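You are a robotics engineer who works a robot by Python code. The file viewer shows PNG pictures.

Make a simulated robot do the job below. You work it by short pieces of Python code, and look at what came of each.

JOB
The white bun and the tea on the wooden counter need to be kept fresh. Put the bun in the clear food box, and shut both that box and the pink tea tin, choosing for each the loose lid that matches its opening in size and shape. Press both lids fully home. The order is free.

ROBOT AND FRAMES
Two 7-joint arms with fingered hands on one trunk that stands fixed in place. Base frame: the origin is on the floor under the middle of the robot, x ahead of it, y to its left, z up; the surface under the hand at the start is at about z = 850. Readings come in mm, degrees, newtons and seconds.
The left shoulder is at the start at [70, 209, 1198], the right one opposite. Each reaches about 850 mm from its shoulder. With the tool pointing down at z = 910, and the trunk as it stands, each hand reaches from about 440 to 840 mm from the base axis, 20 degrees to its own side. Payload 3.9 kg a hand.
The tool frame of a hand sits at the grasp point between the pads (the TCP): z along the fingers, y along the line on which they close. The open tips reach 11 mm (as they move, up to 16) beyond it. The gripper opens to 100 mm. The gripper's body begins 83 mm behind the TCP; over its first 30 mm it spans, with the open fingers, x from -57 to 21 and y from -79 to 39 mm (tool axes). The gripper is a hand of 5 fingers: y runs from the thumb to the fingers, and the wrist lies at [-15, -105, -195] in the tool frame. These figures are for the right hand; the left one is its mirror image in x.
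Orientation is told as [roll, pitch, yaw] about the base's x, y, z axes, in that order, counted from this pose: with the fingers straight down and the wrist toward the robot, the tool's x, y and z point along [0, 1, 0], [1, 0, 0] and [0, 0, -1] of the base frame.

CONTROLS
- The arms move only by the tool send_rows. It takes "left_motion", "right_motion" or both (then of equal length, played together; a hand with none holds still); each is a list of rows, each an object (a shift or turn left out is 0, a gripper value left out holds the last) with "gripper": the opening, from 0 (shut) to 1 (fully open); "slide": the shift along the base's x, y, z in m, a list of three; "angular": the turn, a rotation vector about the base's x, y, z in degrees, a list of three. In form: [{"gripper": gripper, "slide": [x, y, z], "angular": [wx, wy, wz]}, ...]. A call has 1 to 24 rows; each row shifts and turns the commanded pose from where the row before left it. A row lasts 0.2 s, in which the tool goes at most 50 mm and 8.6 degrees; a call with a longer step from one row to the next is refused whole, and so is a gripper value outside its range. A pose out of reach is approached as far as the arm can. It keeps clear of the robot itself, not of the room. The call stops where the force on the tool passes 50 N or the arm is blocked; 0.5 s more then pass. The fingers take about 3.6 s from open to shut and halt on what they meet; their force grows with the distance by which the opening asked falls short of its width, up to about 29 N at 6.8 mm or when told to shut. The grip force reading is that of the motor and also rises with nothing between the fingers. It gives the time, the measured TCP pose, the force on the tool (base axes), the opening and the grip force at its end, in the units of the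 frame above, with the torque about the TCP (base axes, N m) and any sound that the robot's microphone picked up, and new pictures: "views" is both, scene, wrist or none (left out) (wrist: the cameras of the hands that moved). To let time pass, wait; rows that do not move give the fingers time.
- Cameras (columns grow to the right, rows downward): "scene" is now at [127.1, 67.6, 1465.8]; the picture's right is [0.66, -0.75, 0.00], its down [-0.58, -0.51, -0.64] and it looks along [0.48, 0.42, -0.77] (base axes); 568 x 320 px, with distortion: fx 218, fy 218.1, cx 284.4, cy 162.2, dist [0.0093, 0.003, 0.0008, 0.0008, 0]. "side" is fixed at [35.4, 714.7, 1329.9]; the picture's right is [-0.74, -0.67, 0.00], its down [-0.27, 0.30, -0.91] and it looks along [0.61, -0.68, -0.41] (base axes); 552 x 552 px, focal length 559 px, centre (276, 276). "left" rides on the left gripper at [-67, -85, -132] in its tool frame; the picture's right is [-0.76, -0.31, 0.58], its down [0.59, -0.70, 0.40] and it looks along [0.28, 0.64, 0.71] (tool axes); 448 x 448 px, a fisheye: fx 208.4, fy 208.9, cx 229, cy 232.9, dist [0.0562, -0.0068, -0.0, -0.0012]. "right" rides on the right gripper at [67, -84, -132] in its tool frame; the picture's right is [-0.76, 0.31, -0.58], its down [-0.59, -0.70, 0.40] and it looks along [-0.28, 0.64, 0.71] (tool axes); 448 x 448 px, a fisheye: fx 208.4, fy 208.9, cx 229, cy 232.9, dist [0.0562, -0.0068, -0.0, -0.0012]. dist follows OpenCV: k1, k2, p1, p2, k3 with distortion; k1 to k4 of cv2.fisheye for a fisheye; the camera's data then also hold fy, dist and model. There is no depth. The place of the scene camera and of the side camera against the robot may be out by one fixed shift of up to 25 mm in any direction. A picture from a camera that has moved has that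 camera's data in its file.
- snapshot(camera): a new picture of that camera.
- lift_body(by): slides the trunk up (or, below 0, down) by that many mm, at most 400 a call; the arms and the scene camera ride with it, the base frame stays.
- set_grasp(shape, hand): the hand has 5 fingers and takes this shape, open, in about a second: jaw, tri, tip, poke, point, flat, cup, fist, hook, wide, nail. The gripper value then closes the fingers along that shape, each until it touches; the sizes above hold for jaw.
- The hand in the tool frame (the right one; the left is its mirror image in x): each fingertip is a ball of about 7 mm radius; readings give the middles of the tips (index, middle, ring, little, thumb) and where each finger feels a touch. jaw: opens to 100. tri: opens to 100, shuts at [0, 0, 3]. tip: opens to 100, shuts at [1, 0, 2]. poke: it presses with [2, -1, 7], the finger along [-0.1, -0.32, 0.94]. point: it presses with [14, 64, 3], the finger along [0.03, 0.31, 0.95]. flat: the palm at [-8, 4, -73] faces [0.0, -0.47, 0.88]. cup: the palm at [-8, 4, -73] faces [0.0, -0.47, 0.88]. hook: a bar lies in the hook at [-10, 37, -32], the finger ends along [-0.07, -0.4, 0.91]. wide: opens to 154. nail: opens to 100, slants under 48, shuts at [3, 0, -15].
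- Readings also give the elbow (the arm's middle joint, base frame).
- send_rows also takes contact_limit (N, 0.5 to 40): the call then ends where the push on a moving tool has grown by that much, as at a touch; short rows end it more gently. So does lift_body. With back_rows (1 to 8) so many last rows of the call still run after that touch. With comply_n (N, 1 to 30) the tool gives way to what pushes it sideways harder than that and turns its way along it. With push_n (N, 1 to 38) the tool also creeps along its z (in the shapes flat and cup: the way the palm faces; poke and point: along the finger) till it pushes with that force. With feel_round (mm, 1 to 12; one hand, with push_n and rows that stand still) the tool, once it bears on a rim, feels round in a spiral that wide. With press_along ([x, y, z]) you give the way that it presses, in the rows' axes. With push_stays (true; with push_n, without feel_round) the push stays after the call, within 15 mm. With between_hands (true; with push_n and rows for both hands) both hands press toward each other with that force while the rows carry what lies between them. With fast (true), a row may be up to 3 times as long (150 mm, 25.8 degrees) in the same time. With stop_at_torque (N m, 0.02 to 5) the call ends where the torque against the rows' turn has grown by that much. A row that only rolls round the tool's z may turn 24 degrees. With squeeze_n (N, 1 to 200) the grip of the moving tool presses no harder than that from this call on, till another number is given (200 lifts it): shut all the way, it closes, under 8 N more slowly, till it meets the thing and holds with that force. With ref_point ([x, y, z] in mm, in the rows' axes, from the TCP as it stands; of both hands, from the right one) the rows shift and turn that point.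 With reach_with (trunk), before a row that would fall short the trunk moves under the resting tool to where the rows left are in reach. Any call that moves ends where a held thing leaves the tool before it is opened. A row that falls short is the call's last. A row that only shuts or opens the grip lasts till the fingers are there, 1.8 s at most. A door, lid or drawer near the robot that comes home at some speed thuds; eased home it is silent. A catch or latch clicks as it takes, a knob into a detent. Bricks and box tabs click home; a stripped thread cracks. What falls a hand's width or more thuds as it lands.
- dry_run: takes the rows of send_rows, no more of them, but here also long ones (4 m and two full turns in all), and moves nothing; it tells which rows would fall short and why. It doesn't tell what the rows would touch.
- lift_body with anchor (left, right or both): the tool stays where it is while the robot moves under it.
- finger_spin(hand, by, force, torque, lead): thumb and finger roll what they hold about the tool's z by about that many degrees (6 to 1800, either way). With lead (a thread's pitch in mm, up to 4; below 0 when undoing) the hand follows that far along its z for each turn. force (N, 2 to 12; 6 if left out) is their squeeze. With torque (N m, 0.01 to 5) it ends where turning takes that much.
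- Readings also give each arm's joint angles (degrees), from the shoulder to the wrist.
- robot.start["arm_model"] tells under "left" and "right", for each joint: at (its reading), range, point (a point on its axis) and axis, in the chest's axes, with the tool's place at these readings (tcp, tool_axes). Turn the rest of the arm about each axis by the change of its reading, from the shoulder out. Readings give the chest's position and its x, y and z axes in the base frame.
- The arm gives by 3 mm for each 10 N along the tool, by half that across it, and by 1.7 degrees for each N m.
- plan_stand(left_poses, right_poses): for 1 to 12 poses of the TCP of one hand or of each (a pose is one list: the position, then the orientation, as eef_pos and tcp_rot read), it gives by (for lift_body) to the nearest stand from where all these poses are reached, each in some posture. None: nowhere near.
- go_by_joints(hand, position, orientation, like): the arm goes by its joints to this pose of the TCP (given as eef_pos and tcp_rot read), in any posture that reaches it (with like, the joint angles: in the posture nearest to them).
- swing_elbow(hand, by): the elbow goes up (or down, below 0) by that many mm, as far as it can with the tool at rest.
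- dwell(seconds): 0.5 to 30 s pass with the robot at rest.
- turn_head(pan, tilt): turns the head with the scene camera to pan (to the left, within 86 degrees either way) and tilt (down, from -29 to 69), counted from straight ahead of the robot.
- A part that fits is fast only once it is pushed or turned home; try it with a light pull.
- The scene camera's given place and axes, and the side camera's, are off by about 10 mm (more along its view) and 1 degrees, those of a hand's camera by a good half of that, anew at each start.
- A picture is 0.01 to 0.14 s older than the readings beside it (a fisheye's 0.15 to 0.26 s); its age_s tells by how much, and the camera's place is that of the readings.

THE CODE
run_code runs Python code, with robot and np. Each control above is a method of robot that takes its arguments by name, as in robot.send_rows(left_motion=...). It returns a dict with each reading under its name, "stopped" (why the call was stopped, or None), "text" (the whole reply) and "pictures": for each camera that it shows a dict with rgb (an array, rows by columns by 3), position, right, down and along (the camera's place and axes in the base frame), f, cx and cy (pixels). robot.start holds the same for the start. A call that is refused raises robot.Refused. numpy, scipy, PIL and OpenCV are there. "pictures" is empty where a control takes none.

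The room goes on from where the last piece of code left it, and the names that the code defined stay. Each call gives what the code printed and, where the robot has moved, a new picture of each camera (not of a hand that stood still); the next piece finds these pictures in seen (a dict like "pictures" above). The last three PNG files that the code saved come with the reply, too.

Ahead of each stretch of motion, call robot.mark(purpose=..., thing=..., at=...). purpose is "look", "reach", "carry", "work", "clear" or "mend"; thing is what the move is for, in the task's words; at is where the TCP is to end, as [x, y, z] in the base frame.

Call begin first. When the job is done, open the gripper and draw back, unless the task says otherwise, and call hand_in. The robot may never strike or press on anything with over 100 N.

Request:
begin()

```text
The code runs in /workdir/runs/start0.
time: 0.0
left_eef_pos: [372.9, 469.7, 1083.6]
left_tcp_rot: [0.0, 0.0, 26.7]
left_contact_force: [-0.2, -0.3, 0.8]
left_ft_torque: [0.01, -0.04, 0.0]
left_grip_width: 100.0
left_grip_force: 0.1
left_shape: jaw
left_fingertips: [[-6.6, 55.0, 0.0], [11.5, 57.0, 4.0], [28.0, 57.5, 0.2], [42.9, 54.1, -21.9], [0.6, -58.2, 3.3]]
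left_joint angles: [152.9, -17.5, -61.7, 131.4, -108.3, 50.7, 81.0]
left_elbow: [209.4, 148.7, 1444.7]
right_eef_pos: [610.6, -1.1, 1159.9]
right_tcp_rot: [0.0, 0.0, 26.8]
right_contact_force: [-0.9, -1.0, 0.0]
right_ft_torque: [-0.02, 0.0, 0.0]
right_grip_width: 99.6
right_grip_force: 0.0
right_shape: jaw
right_fingertips: [[6.0, 54.8, -0.5], [-11.3, 57.0, 4.9], [-28.4, 56.7, 0.5], [-42.2, 53.1, -21.6], [0.4, -57.9, 3.3]]
right_joint angles: [144.4, 13.3, 40.1, 85.2, -32.1, -45.7, 30.7]
right_elbow: [253.5, -259.0, 1419.2]
trunk travel left (down, up): [-840.0, 0.0]
chest position: [0.1, -0.4, 1198.2]
chest axes: [[1.0, 0.0, 0.0], [0.0, 1.0, 0.0], [0.0, 0.0, 1.0]]
head pan, tilt: [41.2, 50.2]
at 0 s; pictures: scene, right, left, side
```

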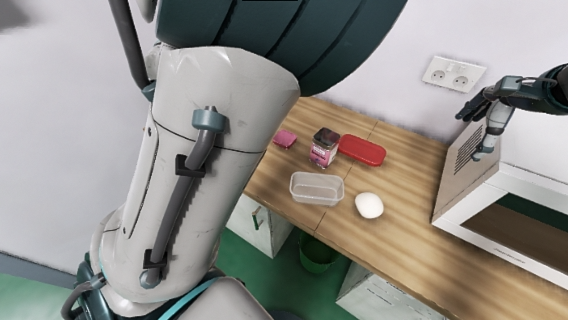

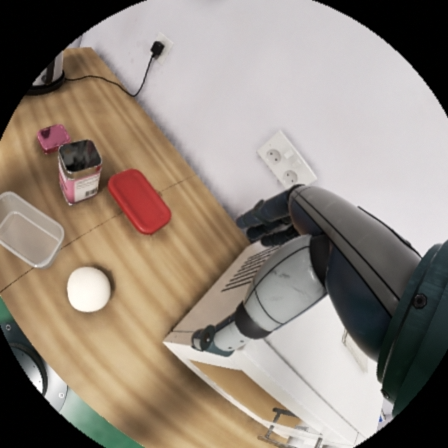

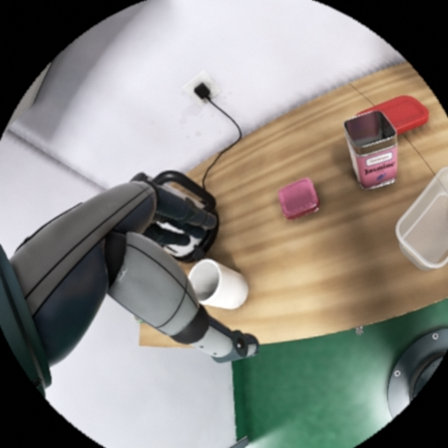

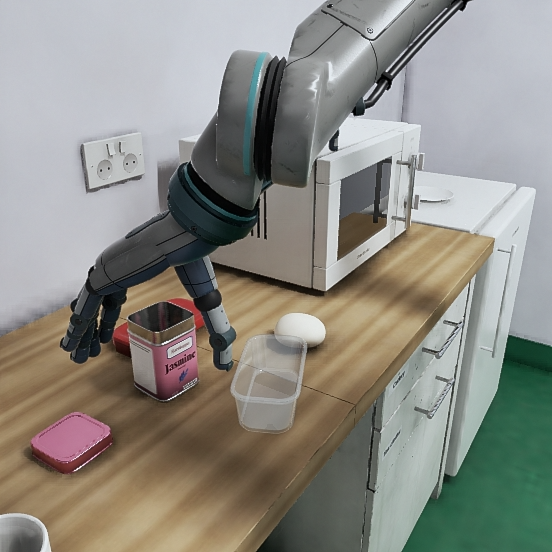

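```python
import numpy as np, cv2, json
from PIL import Image
S=robot.start
print(S.keys())
for k,p in S['pictures'].items():
    print(k,{a:(b if a!='rgb' else b.shape) for a,b in p.items()})
print(json.dumps(S['arm_model'],default=str)[:4000])
def save(p,name,box=None,s=3):
    im=p['rgb'] if isinstance(p,dict) else p
    if box: im=im[box[1]:box[3],box[0]:box[2]]
    im=cv2.resize(np.ascontiguousarray(im),None,fx=s,fy=s,interpolation=cv2.INTER_CUBIC)
    Image.fromarray(im).save(name)
P0=S['pictures']
save(P0['side'],'a.png',(0,270,360,552),4)
save(P0['scene'],'b.png',(240,90,460,260),6)
save(P0['left'],'c.png',(240,60,448,300),5)
```

```text
dict_keys(['stopped', 'text', 'time', 'left_eef_pos', 'left_tcp_rot', 'left_contact_force', 'left_ft_torque', 'left_grip_width', 'left_grip_force', 'left_shape', 'left_fingertips', 'left_joint angles', 'left_elbow', 'right_eef_pos', 'right_tcp_rot', 'right_contact_force', 'right_ft_torque', 'right_grip_width', 'right_grip_force', 'right_shape', 'right_fingertips', 'right_joint angles', 'right_elbow', 'trunk travel left (down, up)', 'chest position', 'chest axes', 'head pan, tilt', 'pictures', 'arm_model'])
scene {'position': array([ 127.1,   67.6, 1465.8]), 'right': array([ 0.6593, -0.7519,  0.    ]), 'down': array([-0.5775, -0.5064, -0.6404]), 'along': array([ 0.4815,  0.4222, -0.7681]), 'f': 218.0, 'cx': 284.4, 'cy': 162.2, 'fy': 218.1, 'dist': array([0.0093, 0.003 , 0.0008, 0.0008, 0.    ]), 'model': 'radial', 'age_s': 0.048, 'rgb': (320, 568, 3)}
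right {'position': array([ 505.4,   23.4, 1289.2]), 'right': array([ 0.6123, -0.5398,  0.5777]), 'down': array([-0.3655, -0.8412, -0.3986]), 'along': array([ 0.7011,  0.0329, -0.7123]), 'f': 208.4, 'cx': 229.0, 'cy': 232.9, 'fy': 208.9, 'dist': array([ 0.0562, -0.0068, -0.    , -0.0012]), 'model': 'fisheye', 'age_s': 0.213, 'rgb': (448, 448, 3)}
left {'position': array([ 327. ,  372.3, 1215.1]), 'right': array([ 0.0647, -0.814 , -0.5773]), 'down': array([-0.8929,  0.2112, -0.3978]), 'along': array([ 0.4457,  0.5412, -0.7131]), 'f': 208.4, 'cx': 229.0, 'cy': 232.9, 'fy': 208.9, 'dist': array([ 0.0562, -0.0068, -0.    , -0.0012]), 'model': 'fisheye', 'age_s': 0.169, 'rgb': (448, 448, 3)}
side {'position': array([  35.4,  714.7, 1329.9]), 'right': array([-0.7438, -0.6684,  0.    ]), 'down': array([-0.2715,  0.3021, -0.9138]), 'along': array([ 0.6108, -0.6797, -0.4061]), 'f': 558.7, 'cx': 276.0, 'cy': 276.0, 'age_s': 0.033, 'rgb': (552, 552, 3)}
{"left": {"at": [152.87, -17.46, -61.66, 131.38, -108.32, 50.7, 80.98], "range": [[-66.0, 170.0], [-23.0, 147.0], [-147.0, 147.0], [2.0, 144.0], [-164.0, 164.0], [-164.0, 164.0], [-172.0, 172.0]], "point": [[70.0, 139.5, 0.0], [70.0, 208.7, 0.0], [107.6, 182.8, 73.4], [211.4, 147.2, 245.2], [244.7, 246.3, 205.4], [272.1, 436.0, 80.0], [301.8, 450.9, 36.1]], "axis": [[0.0, -1.0, 0.0], [-0.89, 0.0, 0.456], [-0.435, 0.3001, -0.8489], [-0.7183, 0.4529, 0.5282], [-0.1198, -0.8283, 0.5473], [-0.8188, -0.5622, -0.1161], [-0.5386, -0.2701, 0.7981]], "slides": [false, false, false, false, false, false, false], "tcp": [373.0, 469.8, -114.8], "tool_axes": [[-0.4481, 0.894, 0.0002], [0.894, 0.4481, 0.0009], [0.0007, 0.0006, -1.0]]}, "right": {"at": [144.37, 13.33, 40.13, 85.2, -32.14, -45.68, 30.66], "range": [[-66.0, 170.0], [-23.0, 147.0], [-147.0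, 147.0], [2.0, 144.0], [-164.0, 164.0], [-164.0, 164.0], [-172.0, 172.0]], "point": [[70.0, -139.5, 0.0], [70.0, -208.8, 0.0], [119.0, -228.7, 68.4], [254.3, -256.6, 218.2], [350.5, -199.7, 214.7], [523.0, -60.9, 155.8], [552.6, -46.1, 111.9]], "axis": [[0.0, -1.0, 0.0], [0.8128, 0.0, -0.5825], [0.5668, -0.2306, 0.7909], [-0.4212, 0.7439, 0.5188], [0.753, 0.6057, -0.2572], [0.9184, -0.3726, -0.1335], [0.5381, 0.2699, -0.7985]], "slides": [false, false, false, false, false, false, false], "tcp": [610.3, -0.3, -39.1], "tool_axes": [[-0.4485, 0.8938, -0.0002], [0.8938, 0.4485, 0.0002], [0.0002, -0.0001, -1.0]]}}
at 0 s; pictures: a.png, b.png, c.png
```

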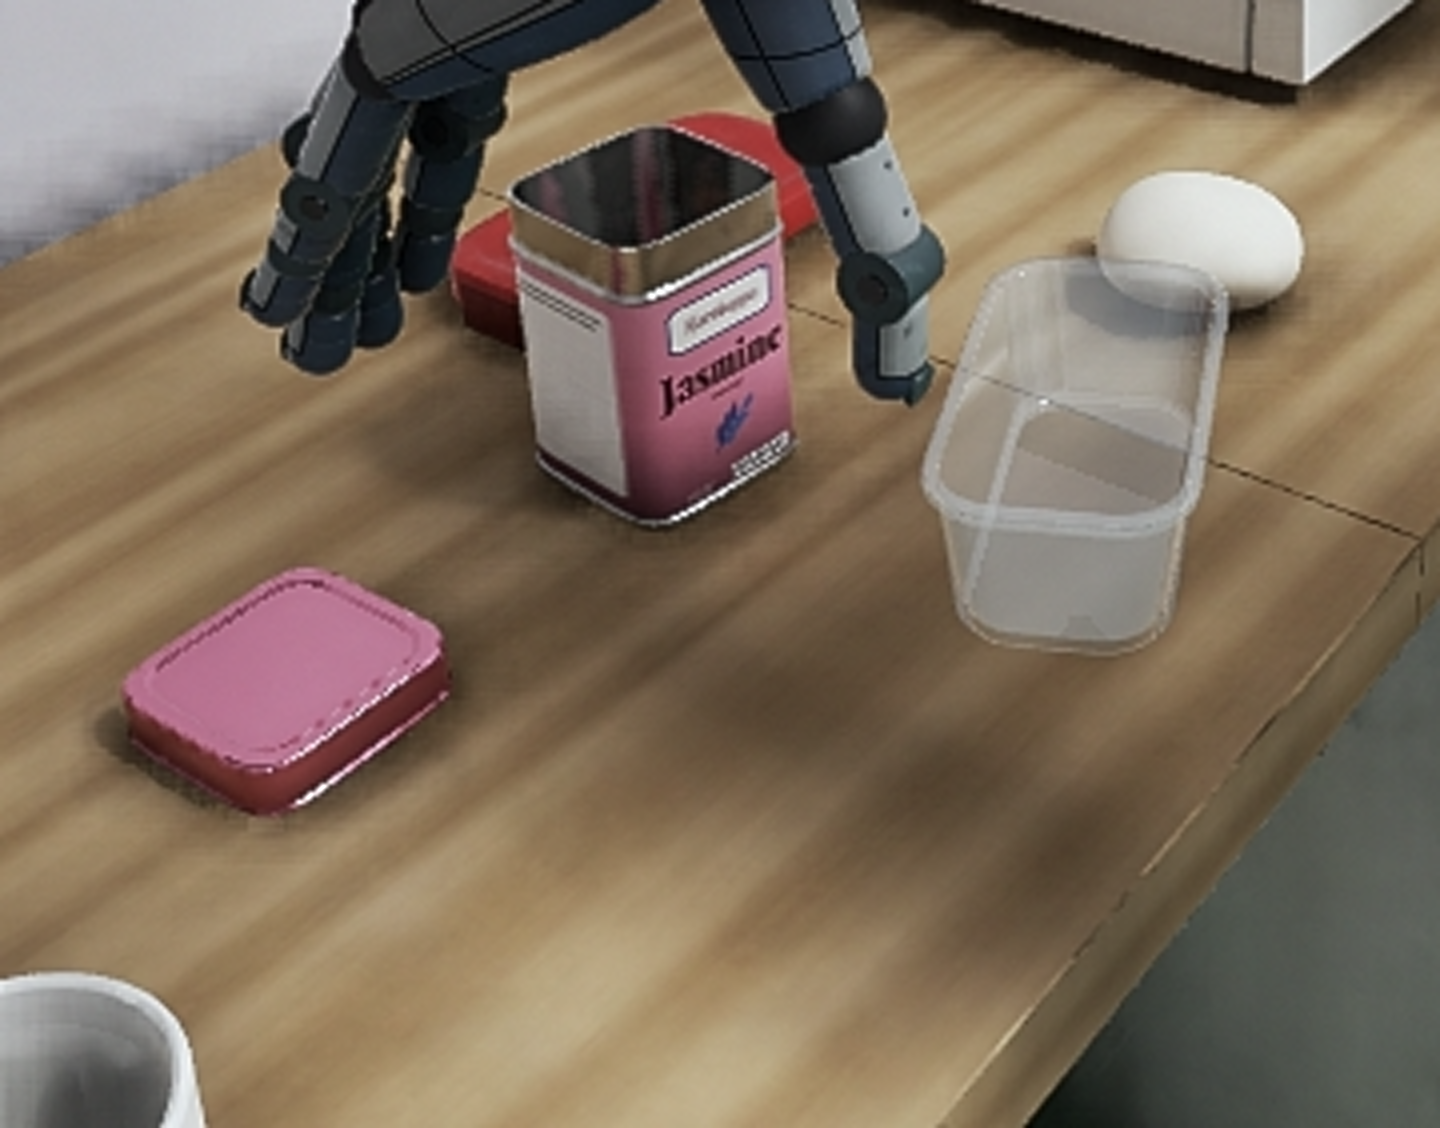

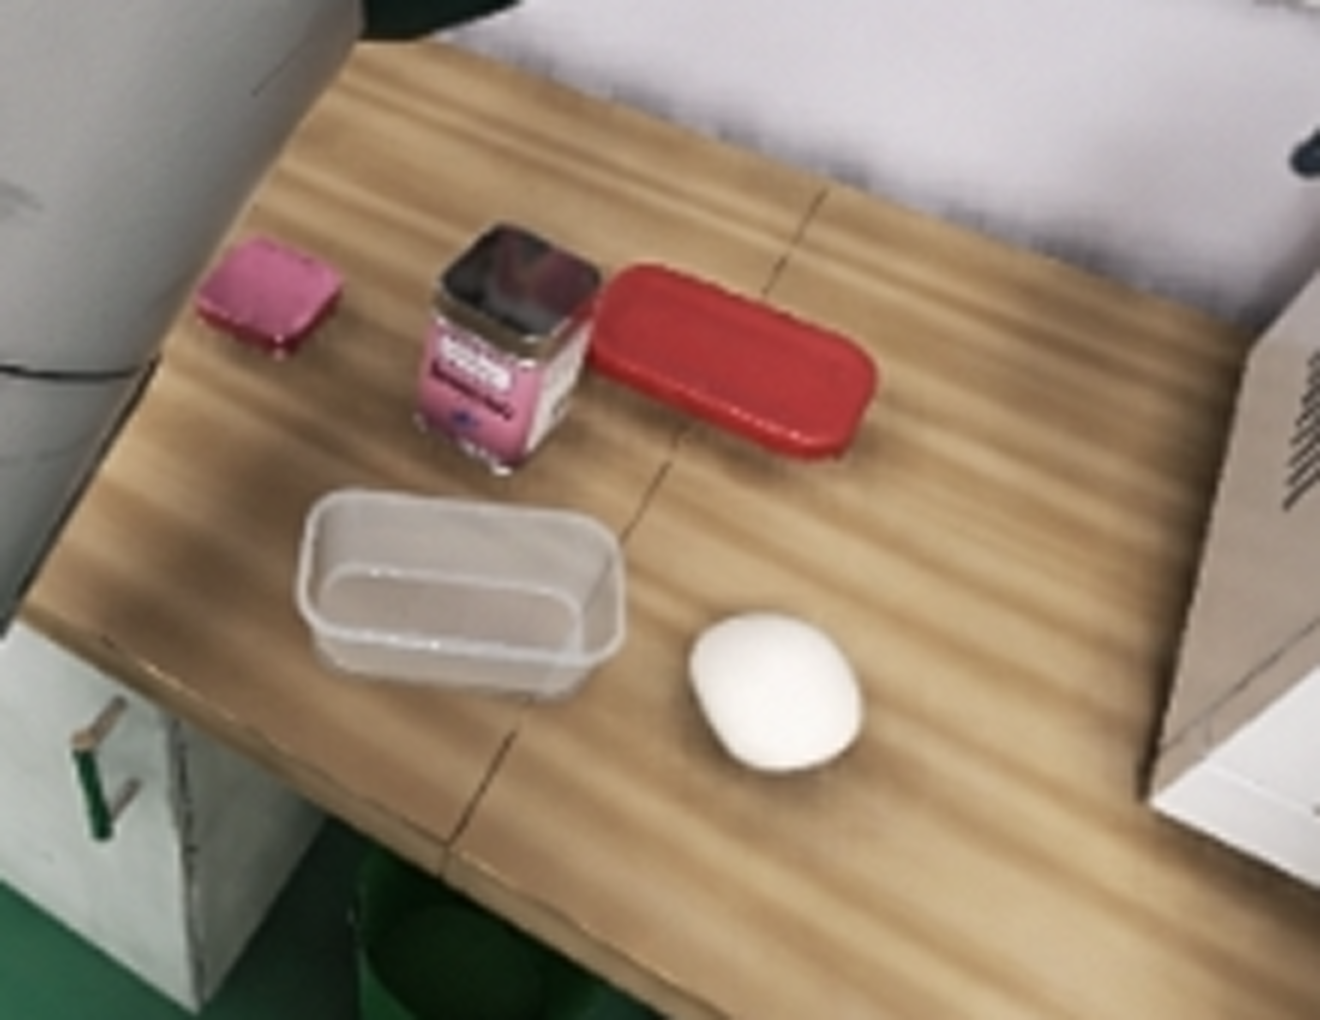

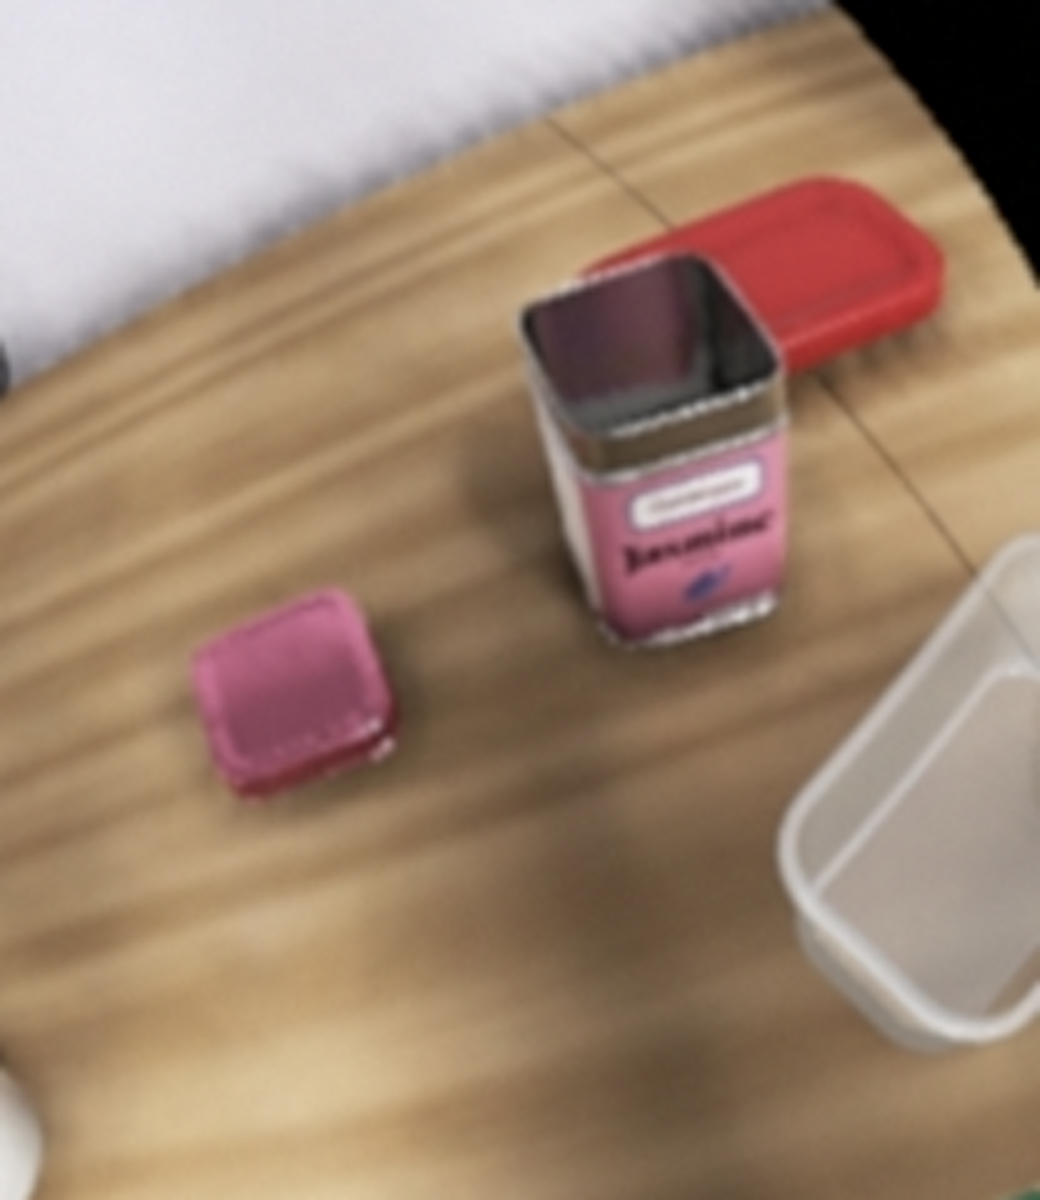

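```python
from scipy.spatial.transform import Rotation as Rot
def camR(p): return np.array([p['right'],p['down'],p['along']],float)
def proj(p,X):
    X=np.atleast_2d(np.asarray(X,float))
    c=(X-np.asarray(p['position']))@camR(p).T
    fx=p['f']; fy=p.get('fy',fx)
    m=p.get('model')
    if m=='fisheye':
        r=np.hypot(c[:,0],c[:,1]); th=np.arctan2(r,c[:,2]); k=p['dist']
        td=th*(1+k[0]*th**2+k[1]*th**4+k[2]*th**6+k[3]*th**8)
        s=td/np.maximum(r,1e-9); x=c[:,0]*s; y=c[:,1]*s
    else:
        x=c[:,0]/c[:,2]; y=c[:,1]/c[:,2]
        if m=='radial':
            k1,k2,p1,p2,k3=p['dist']; r2=x*x+y*y; q=1+k1*r2+k2*r2**2+k3*r2**3
            x,y=x*q+2*p1*x*y+p2*(r2+2*x*x), y*q+p1*(r2+2*y*y)+2*p2*x*y
    return np.c_[fx*x+p['cx'],fy*y+p['cy']]
def ray(p,uv):
    uv=np.atleast_2d(np.asarray(uv,float)); fx=p['f']; fy=p.get('fy',fx)
    x=(uv[:,0]-p['cx'])/fx; y=(uv[:,1]-p['cy'])/fy; m=p.get('model')
    if m=='fisheye':
        td=np.hypot(x,y); th=td.copy(); k=p['dist']
        for _ in range(30): th=td/(1+k[0]*th**2+k[1]*th**4+k[2]*th**6+k[3]*th**8)
        s=np.sin(th)/np.maximum(td,1e-9); d=np.c_[x*s,y*s,np.cos(th)]
    else:
        if m=='radial':
            K=np.array([[fx,0,p['cx']],[0,fy,p['cy']],[0,0,1]])
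            u=cv2.undistortPoints(uv.reshape(-1,1,2),K,np.array(p['dist'],float)).reshape(-1,2); x,y=u[:,0],u[:,1]
        d=np.c_[x,y,np.ones_like(x)]
    d=d@camR(p); return d/np.linalg.norm(d,axis=1,keepdims=True)
def onz(p,uv,z):
    d=ray(p,uv); o=np.asarray(p['position']); return o+d*((z-o[2])/d[:,2])[:,None]
def tri(obs):
    A=np.zeros((3,3)); b=np.zeros(3)
    for p,uv in obs:
        d=ray(p,uv)[0]; M=np.eye(3)-np.outer(d,d); A+=M; b+=M@p['position']
    X=np.linalg.solve(A,b)
    return X,[np.round(proj(p,X)[0]-uv,1) for p,uv in obs]
def rect(p,z,xr,yr,s=2,grid=50):
    xs=np.arange(xr[1],xr[0],-1/s); ys=np.arange(yr[1],yr[0],-1/s)
    Y,X=np.meshgrid(ys,xs); uv=proj(p,np.c_[X.ravel(),Y.ravel(),np.full(X.size,z)]).astype(np.float32)
    im=cv2.remap(p['rgb'],uv[:,0].reshape(X.shape),uv[:,1].reshape(X.shape),cv2.INTER_CUBIC)
    if grid:
        for x in range(int(np.ceil(xr[0]/grid)*grid),int(xr[1])+1,grid):
            r=int((xr[1]-x)*s); cv2.line(im,(0,r),(im.shape[1],r),(0,255,255),1); cv2.putText(im,str(x),(2,r-2),0,0.45,(0,0,255),1)
        for y in range(int(np.ceil(yr[0]/grid)*grid),int(yr[1])+1,grid):
            c=int((yr[1]-y)*s); cv2.line(im,(c,0),(c,im.shape[0]),(0,255,255),1); cv2.putText(im,str(y),(c+2,12),0,0.45,(0,0,255),1)
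    return im
ims=[rect(P0[k],850,(200,850),(-100,650),1.2) for k in ['scene','side','left','right']]
Image.fromarray(np.vstack([np.hstack(ims[:2]),np.hstack(ims[2:])])).save('a.png')
save(P0['right'],'b.png',(0,100,220,330),5)
```

```text
at 0 s; pictures: a.png, b.png
```

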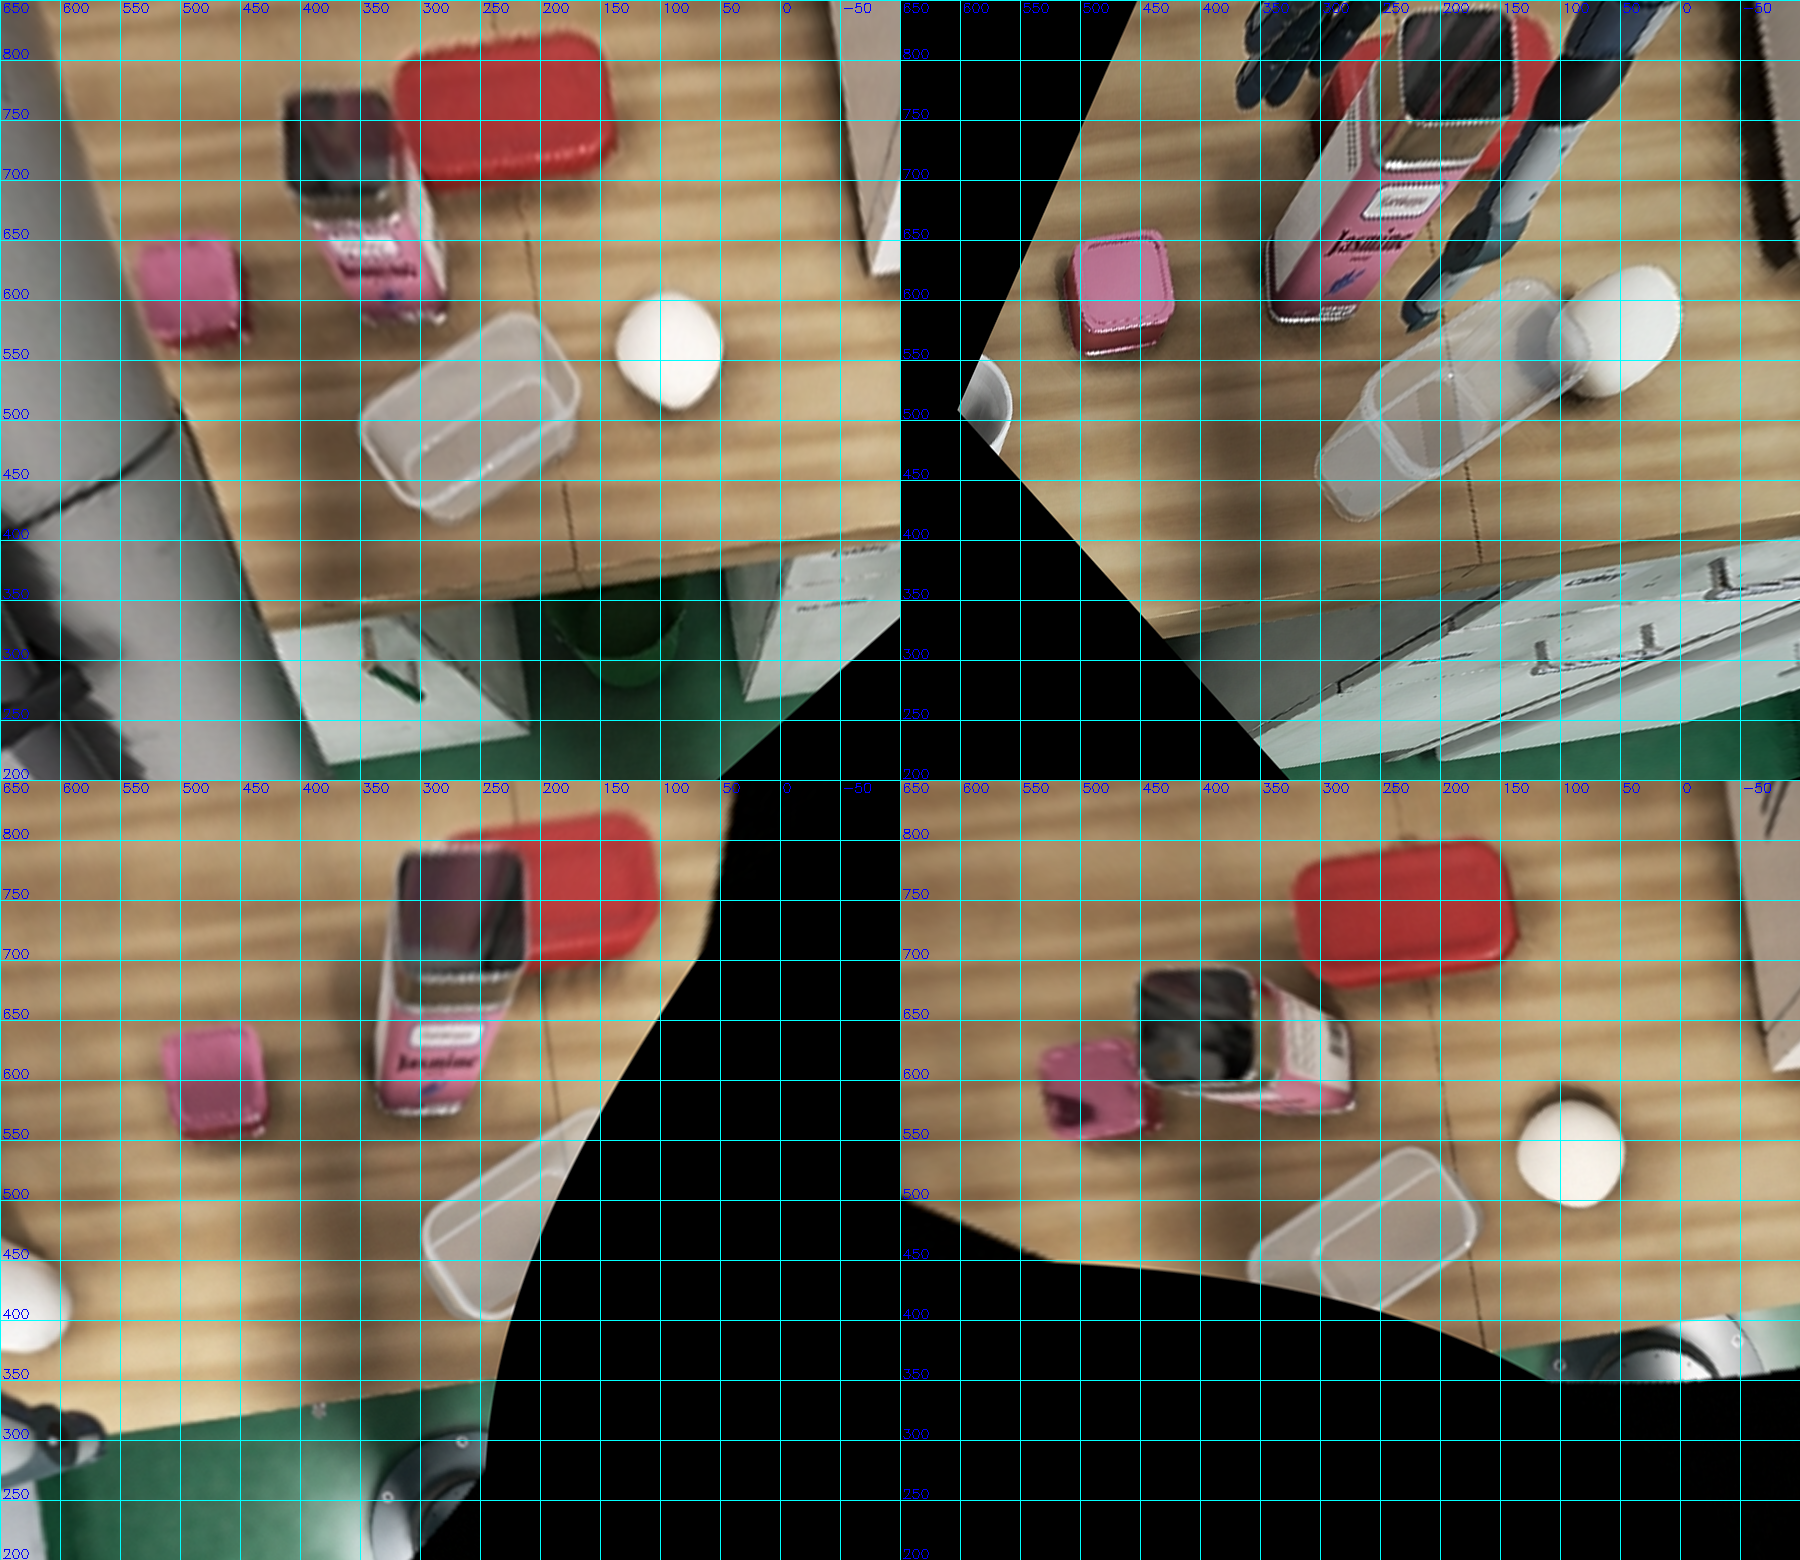

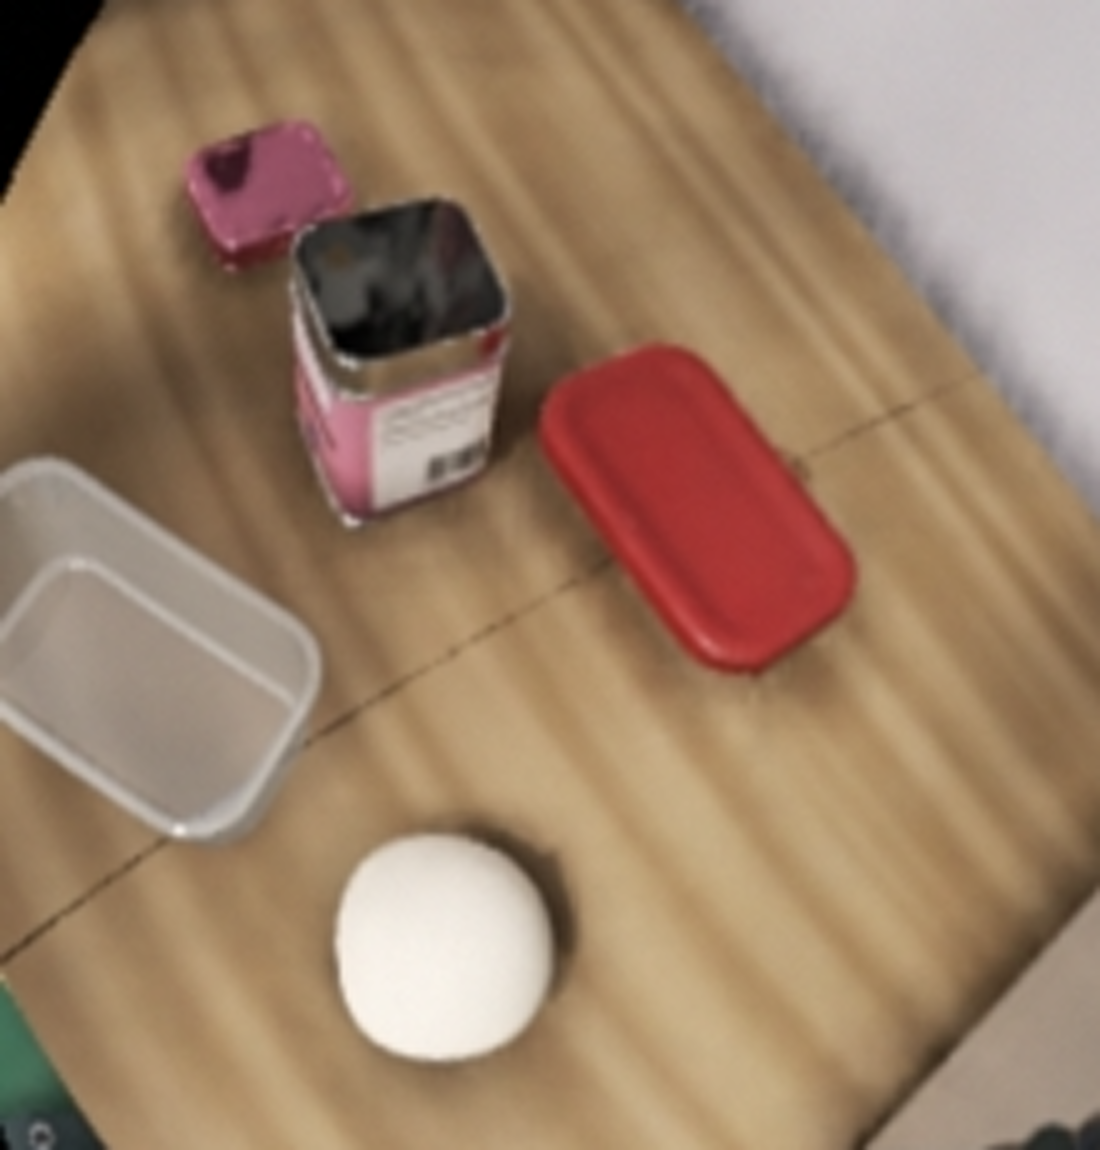

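```python
import time
def snap(cam,n=4):
    ims=[]
    for i in range(n):
        r=robot.snapshot(camera=cam); p=r['pictures'][cam]; ims.append(p['rgb'].astype(float))
    q=dict(p); q['rgb']=np.clip(np.mean(ims,0)+.5,0,255).astype(np.uint8); q['sd']=np.std(ims,0).mean(); q['cam']=cam
    return q
t=time.time()
A0={k:snap(k,6) for k in ['scene','side','left','right']}
print(time.time()-t,[ (k,round(p['sd'],2),p['position']) for k,p in A0.items()])
r=robot.snapshot(camera='side'); print(r['text'])
save(A0['side'],'a.png',(100,285,220,415),9)
save(A0['side'],'b.png',(215,300,335,440),9)
save(A0['side'],'c.png',(20,400,125,485),10)
```

```text
11.256830930709839 [('scene', np.float64(0.66), array([ 127.1,   67.6, 1465.8])), ('side', np.float64(0.66), array([  35.4,  714.7, 1329.9])), ('left', np.float64(4.46), array([ 327. ,  372.3, 1215.1])), ('right', np.float64(3.71), array([ 505.4,   23.4, 1289.2]))]
taken
at 0 s; pictures: a.png, b.png, c.png
```

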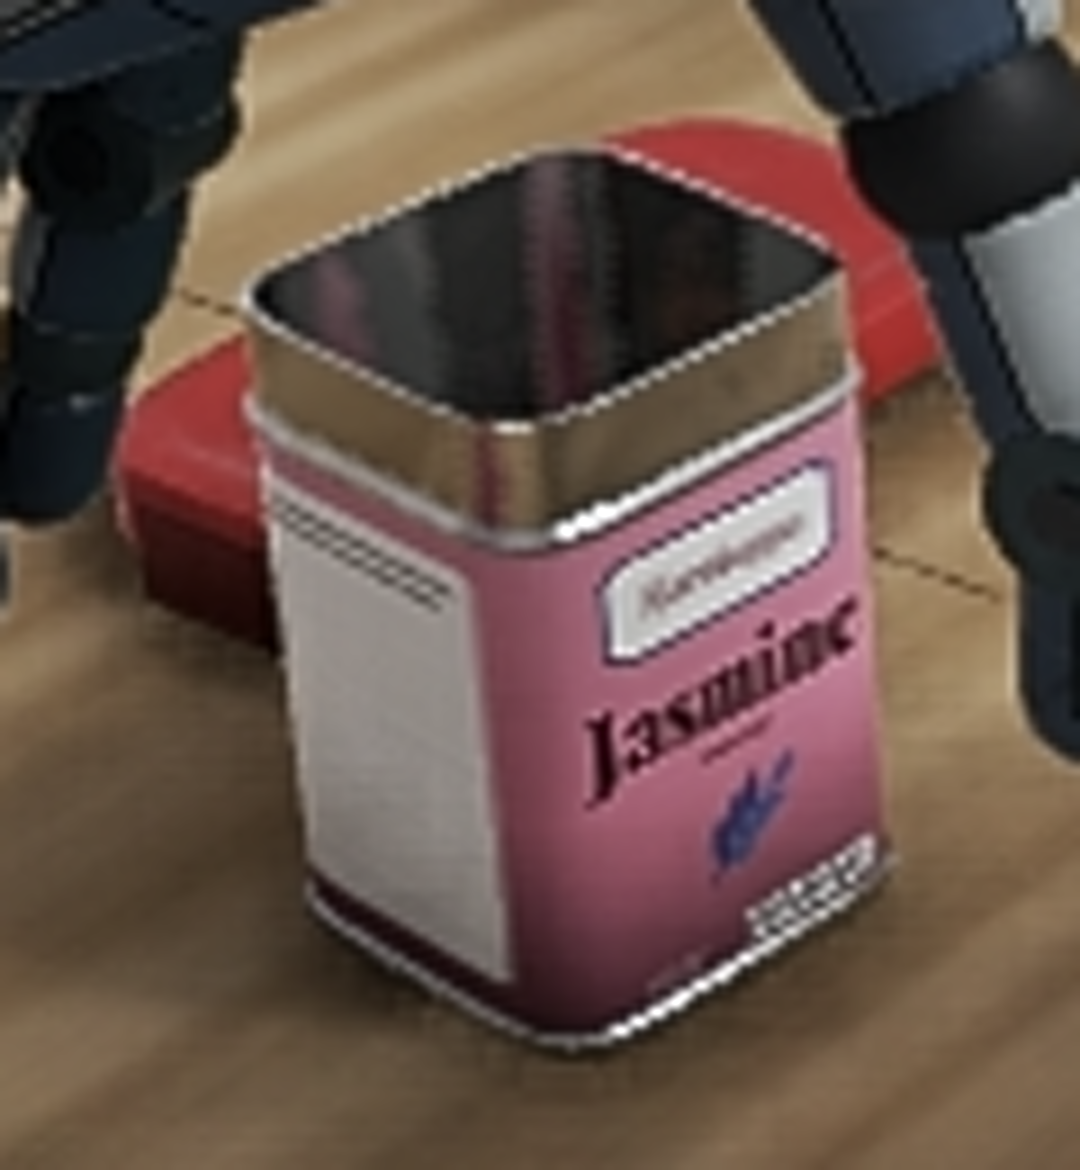

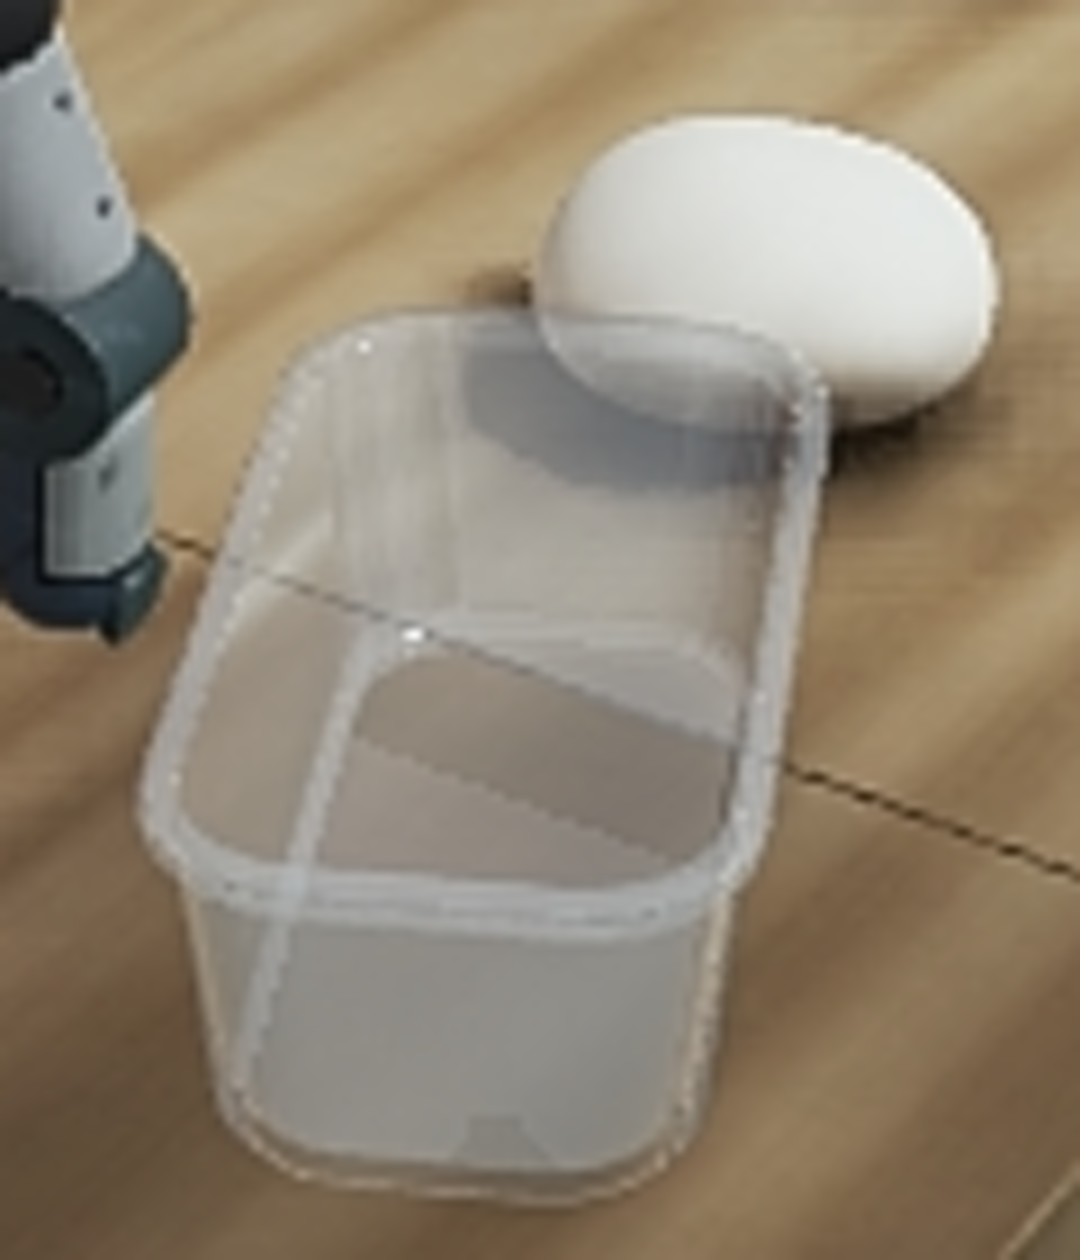

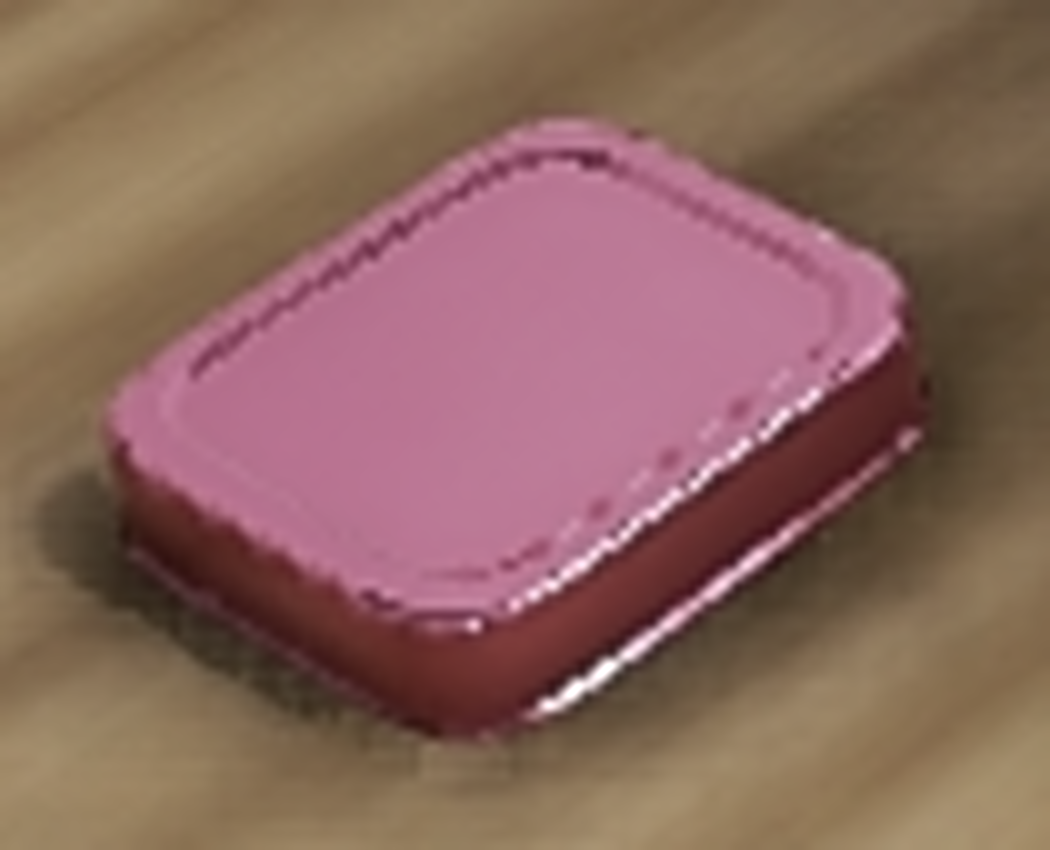

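```python
save(A0['right'],'a.png',(30,115,180,245),9)
save(A0['left'],'b.png',(330,85,440,195),10)
save(A0['scene'],'c.png',(268,120,395,225),10)
```

```text
at 0 s; pictures: a.png, b.png, c.png
```

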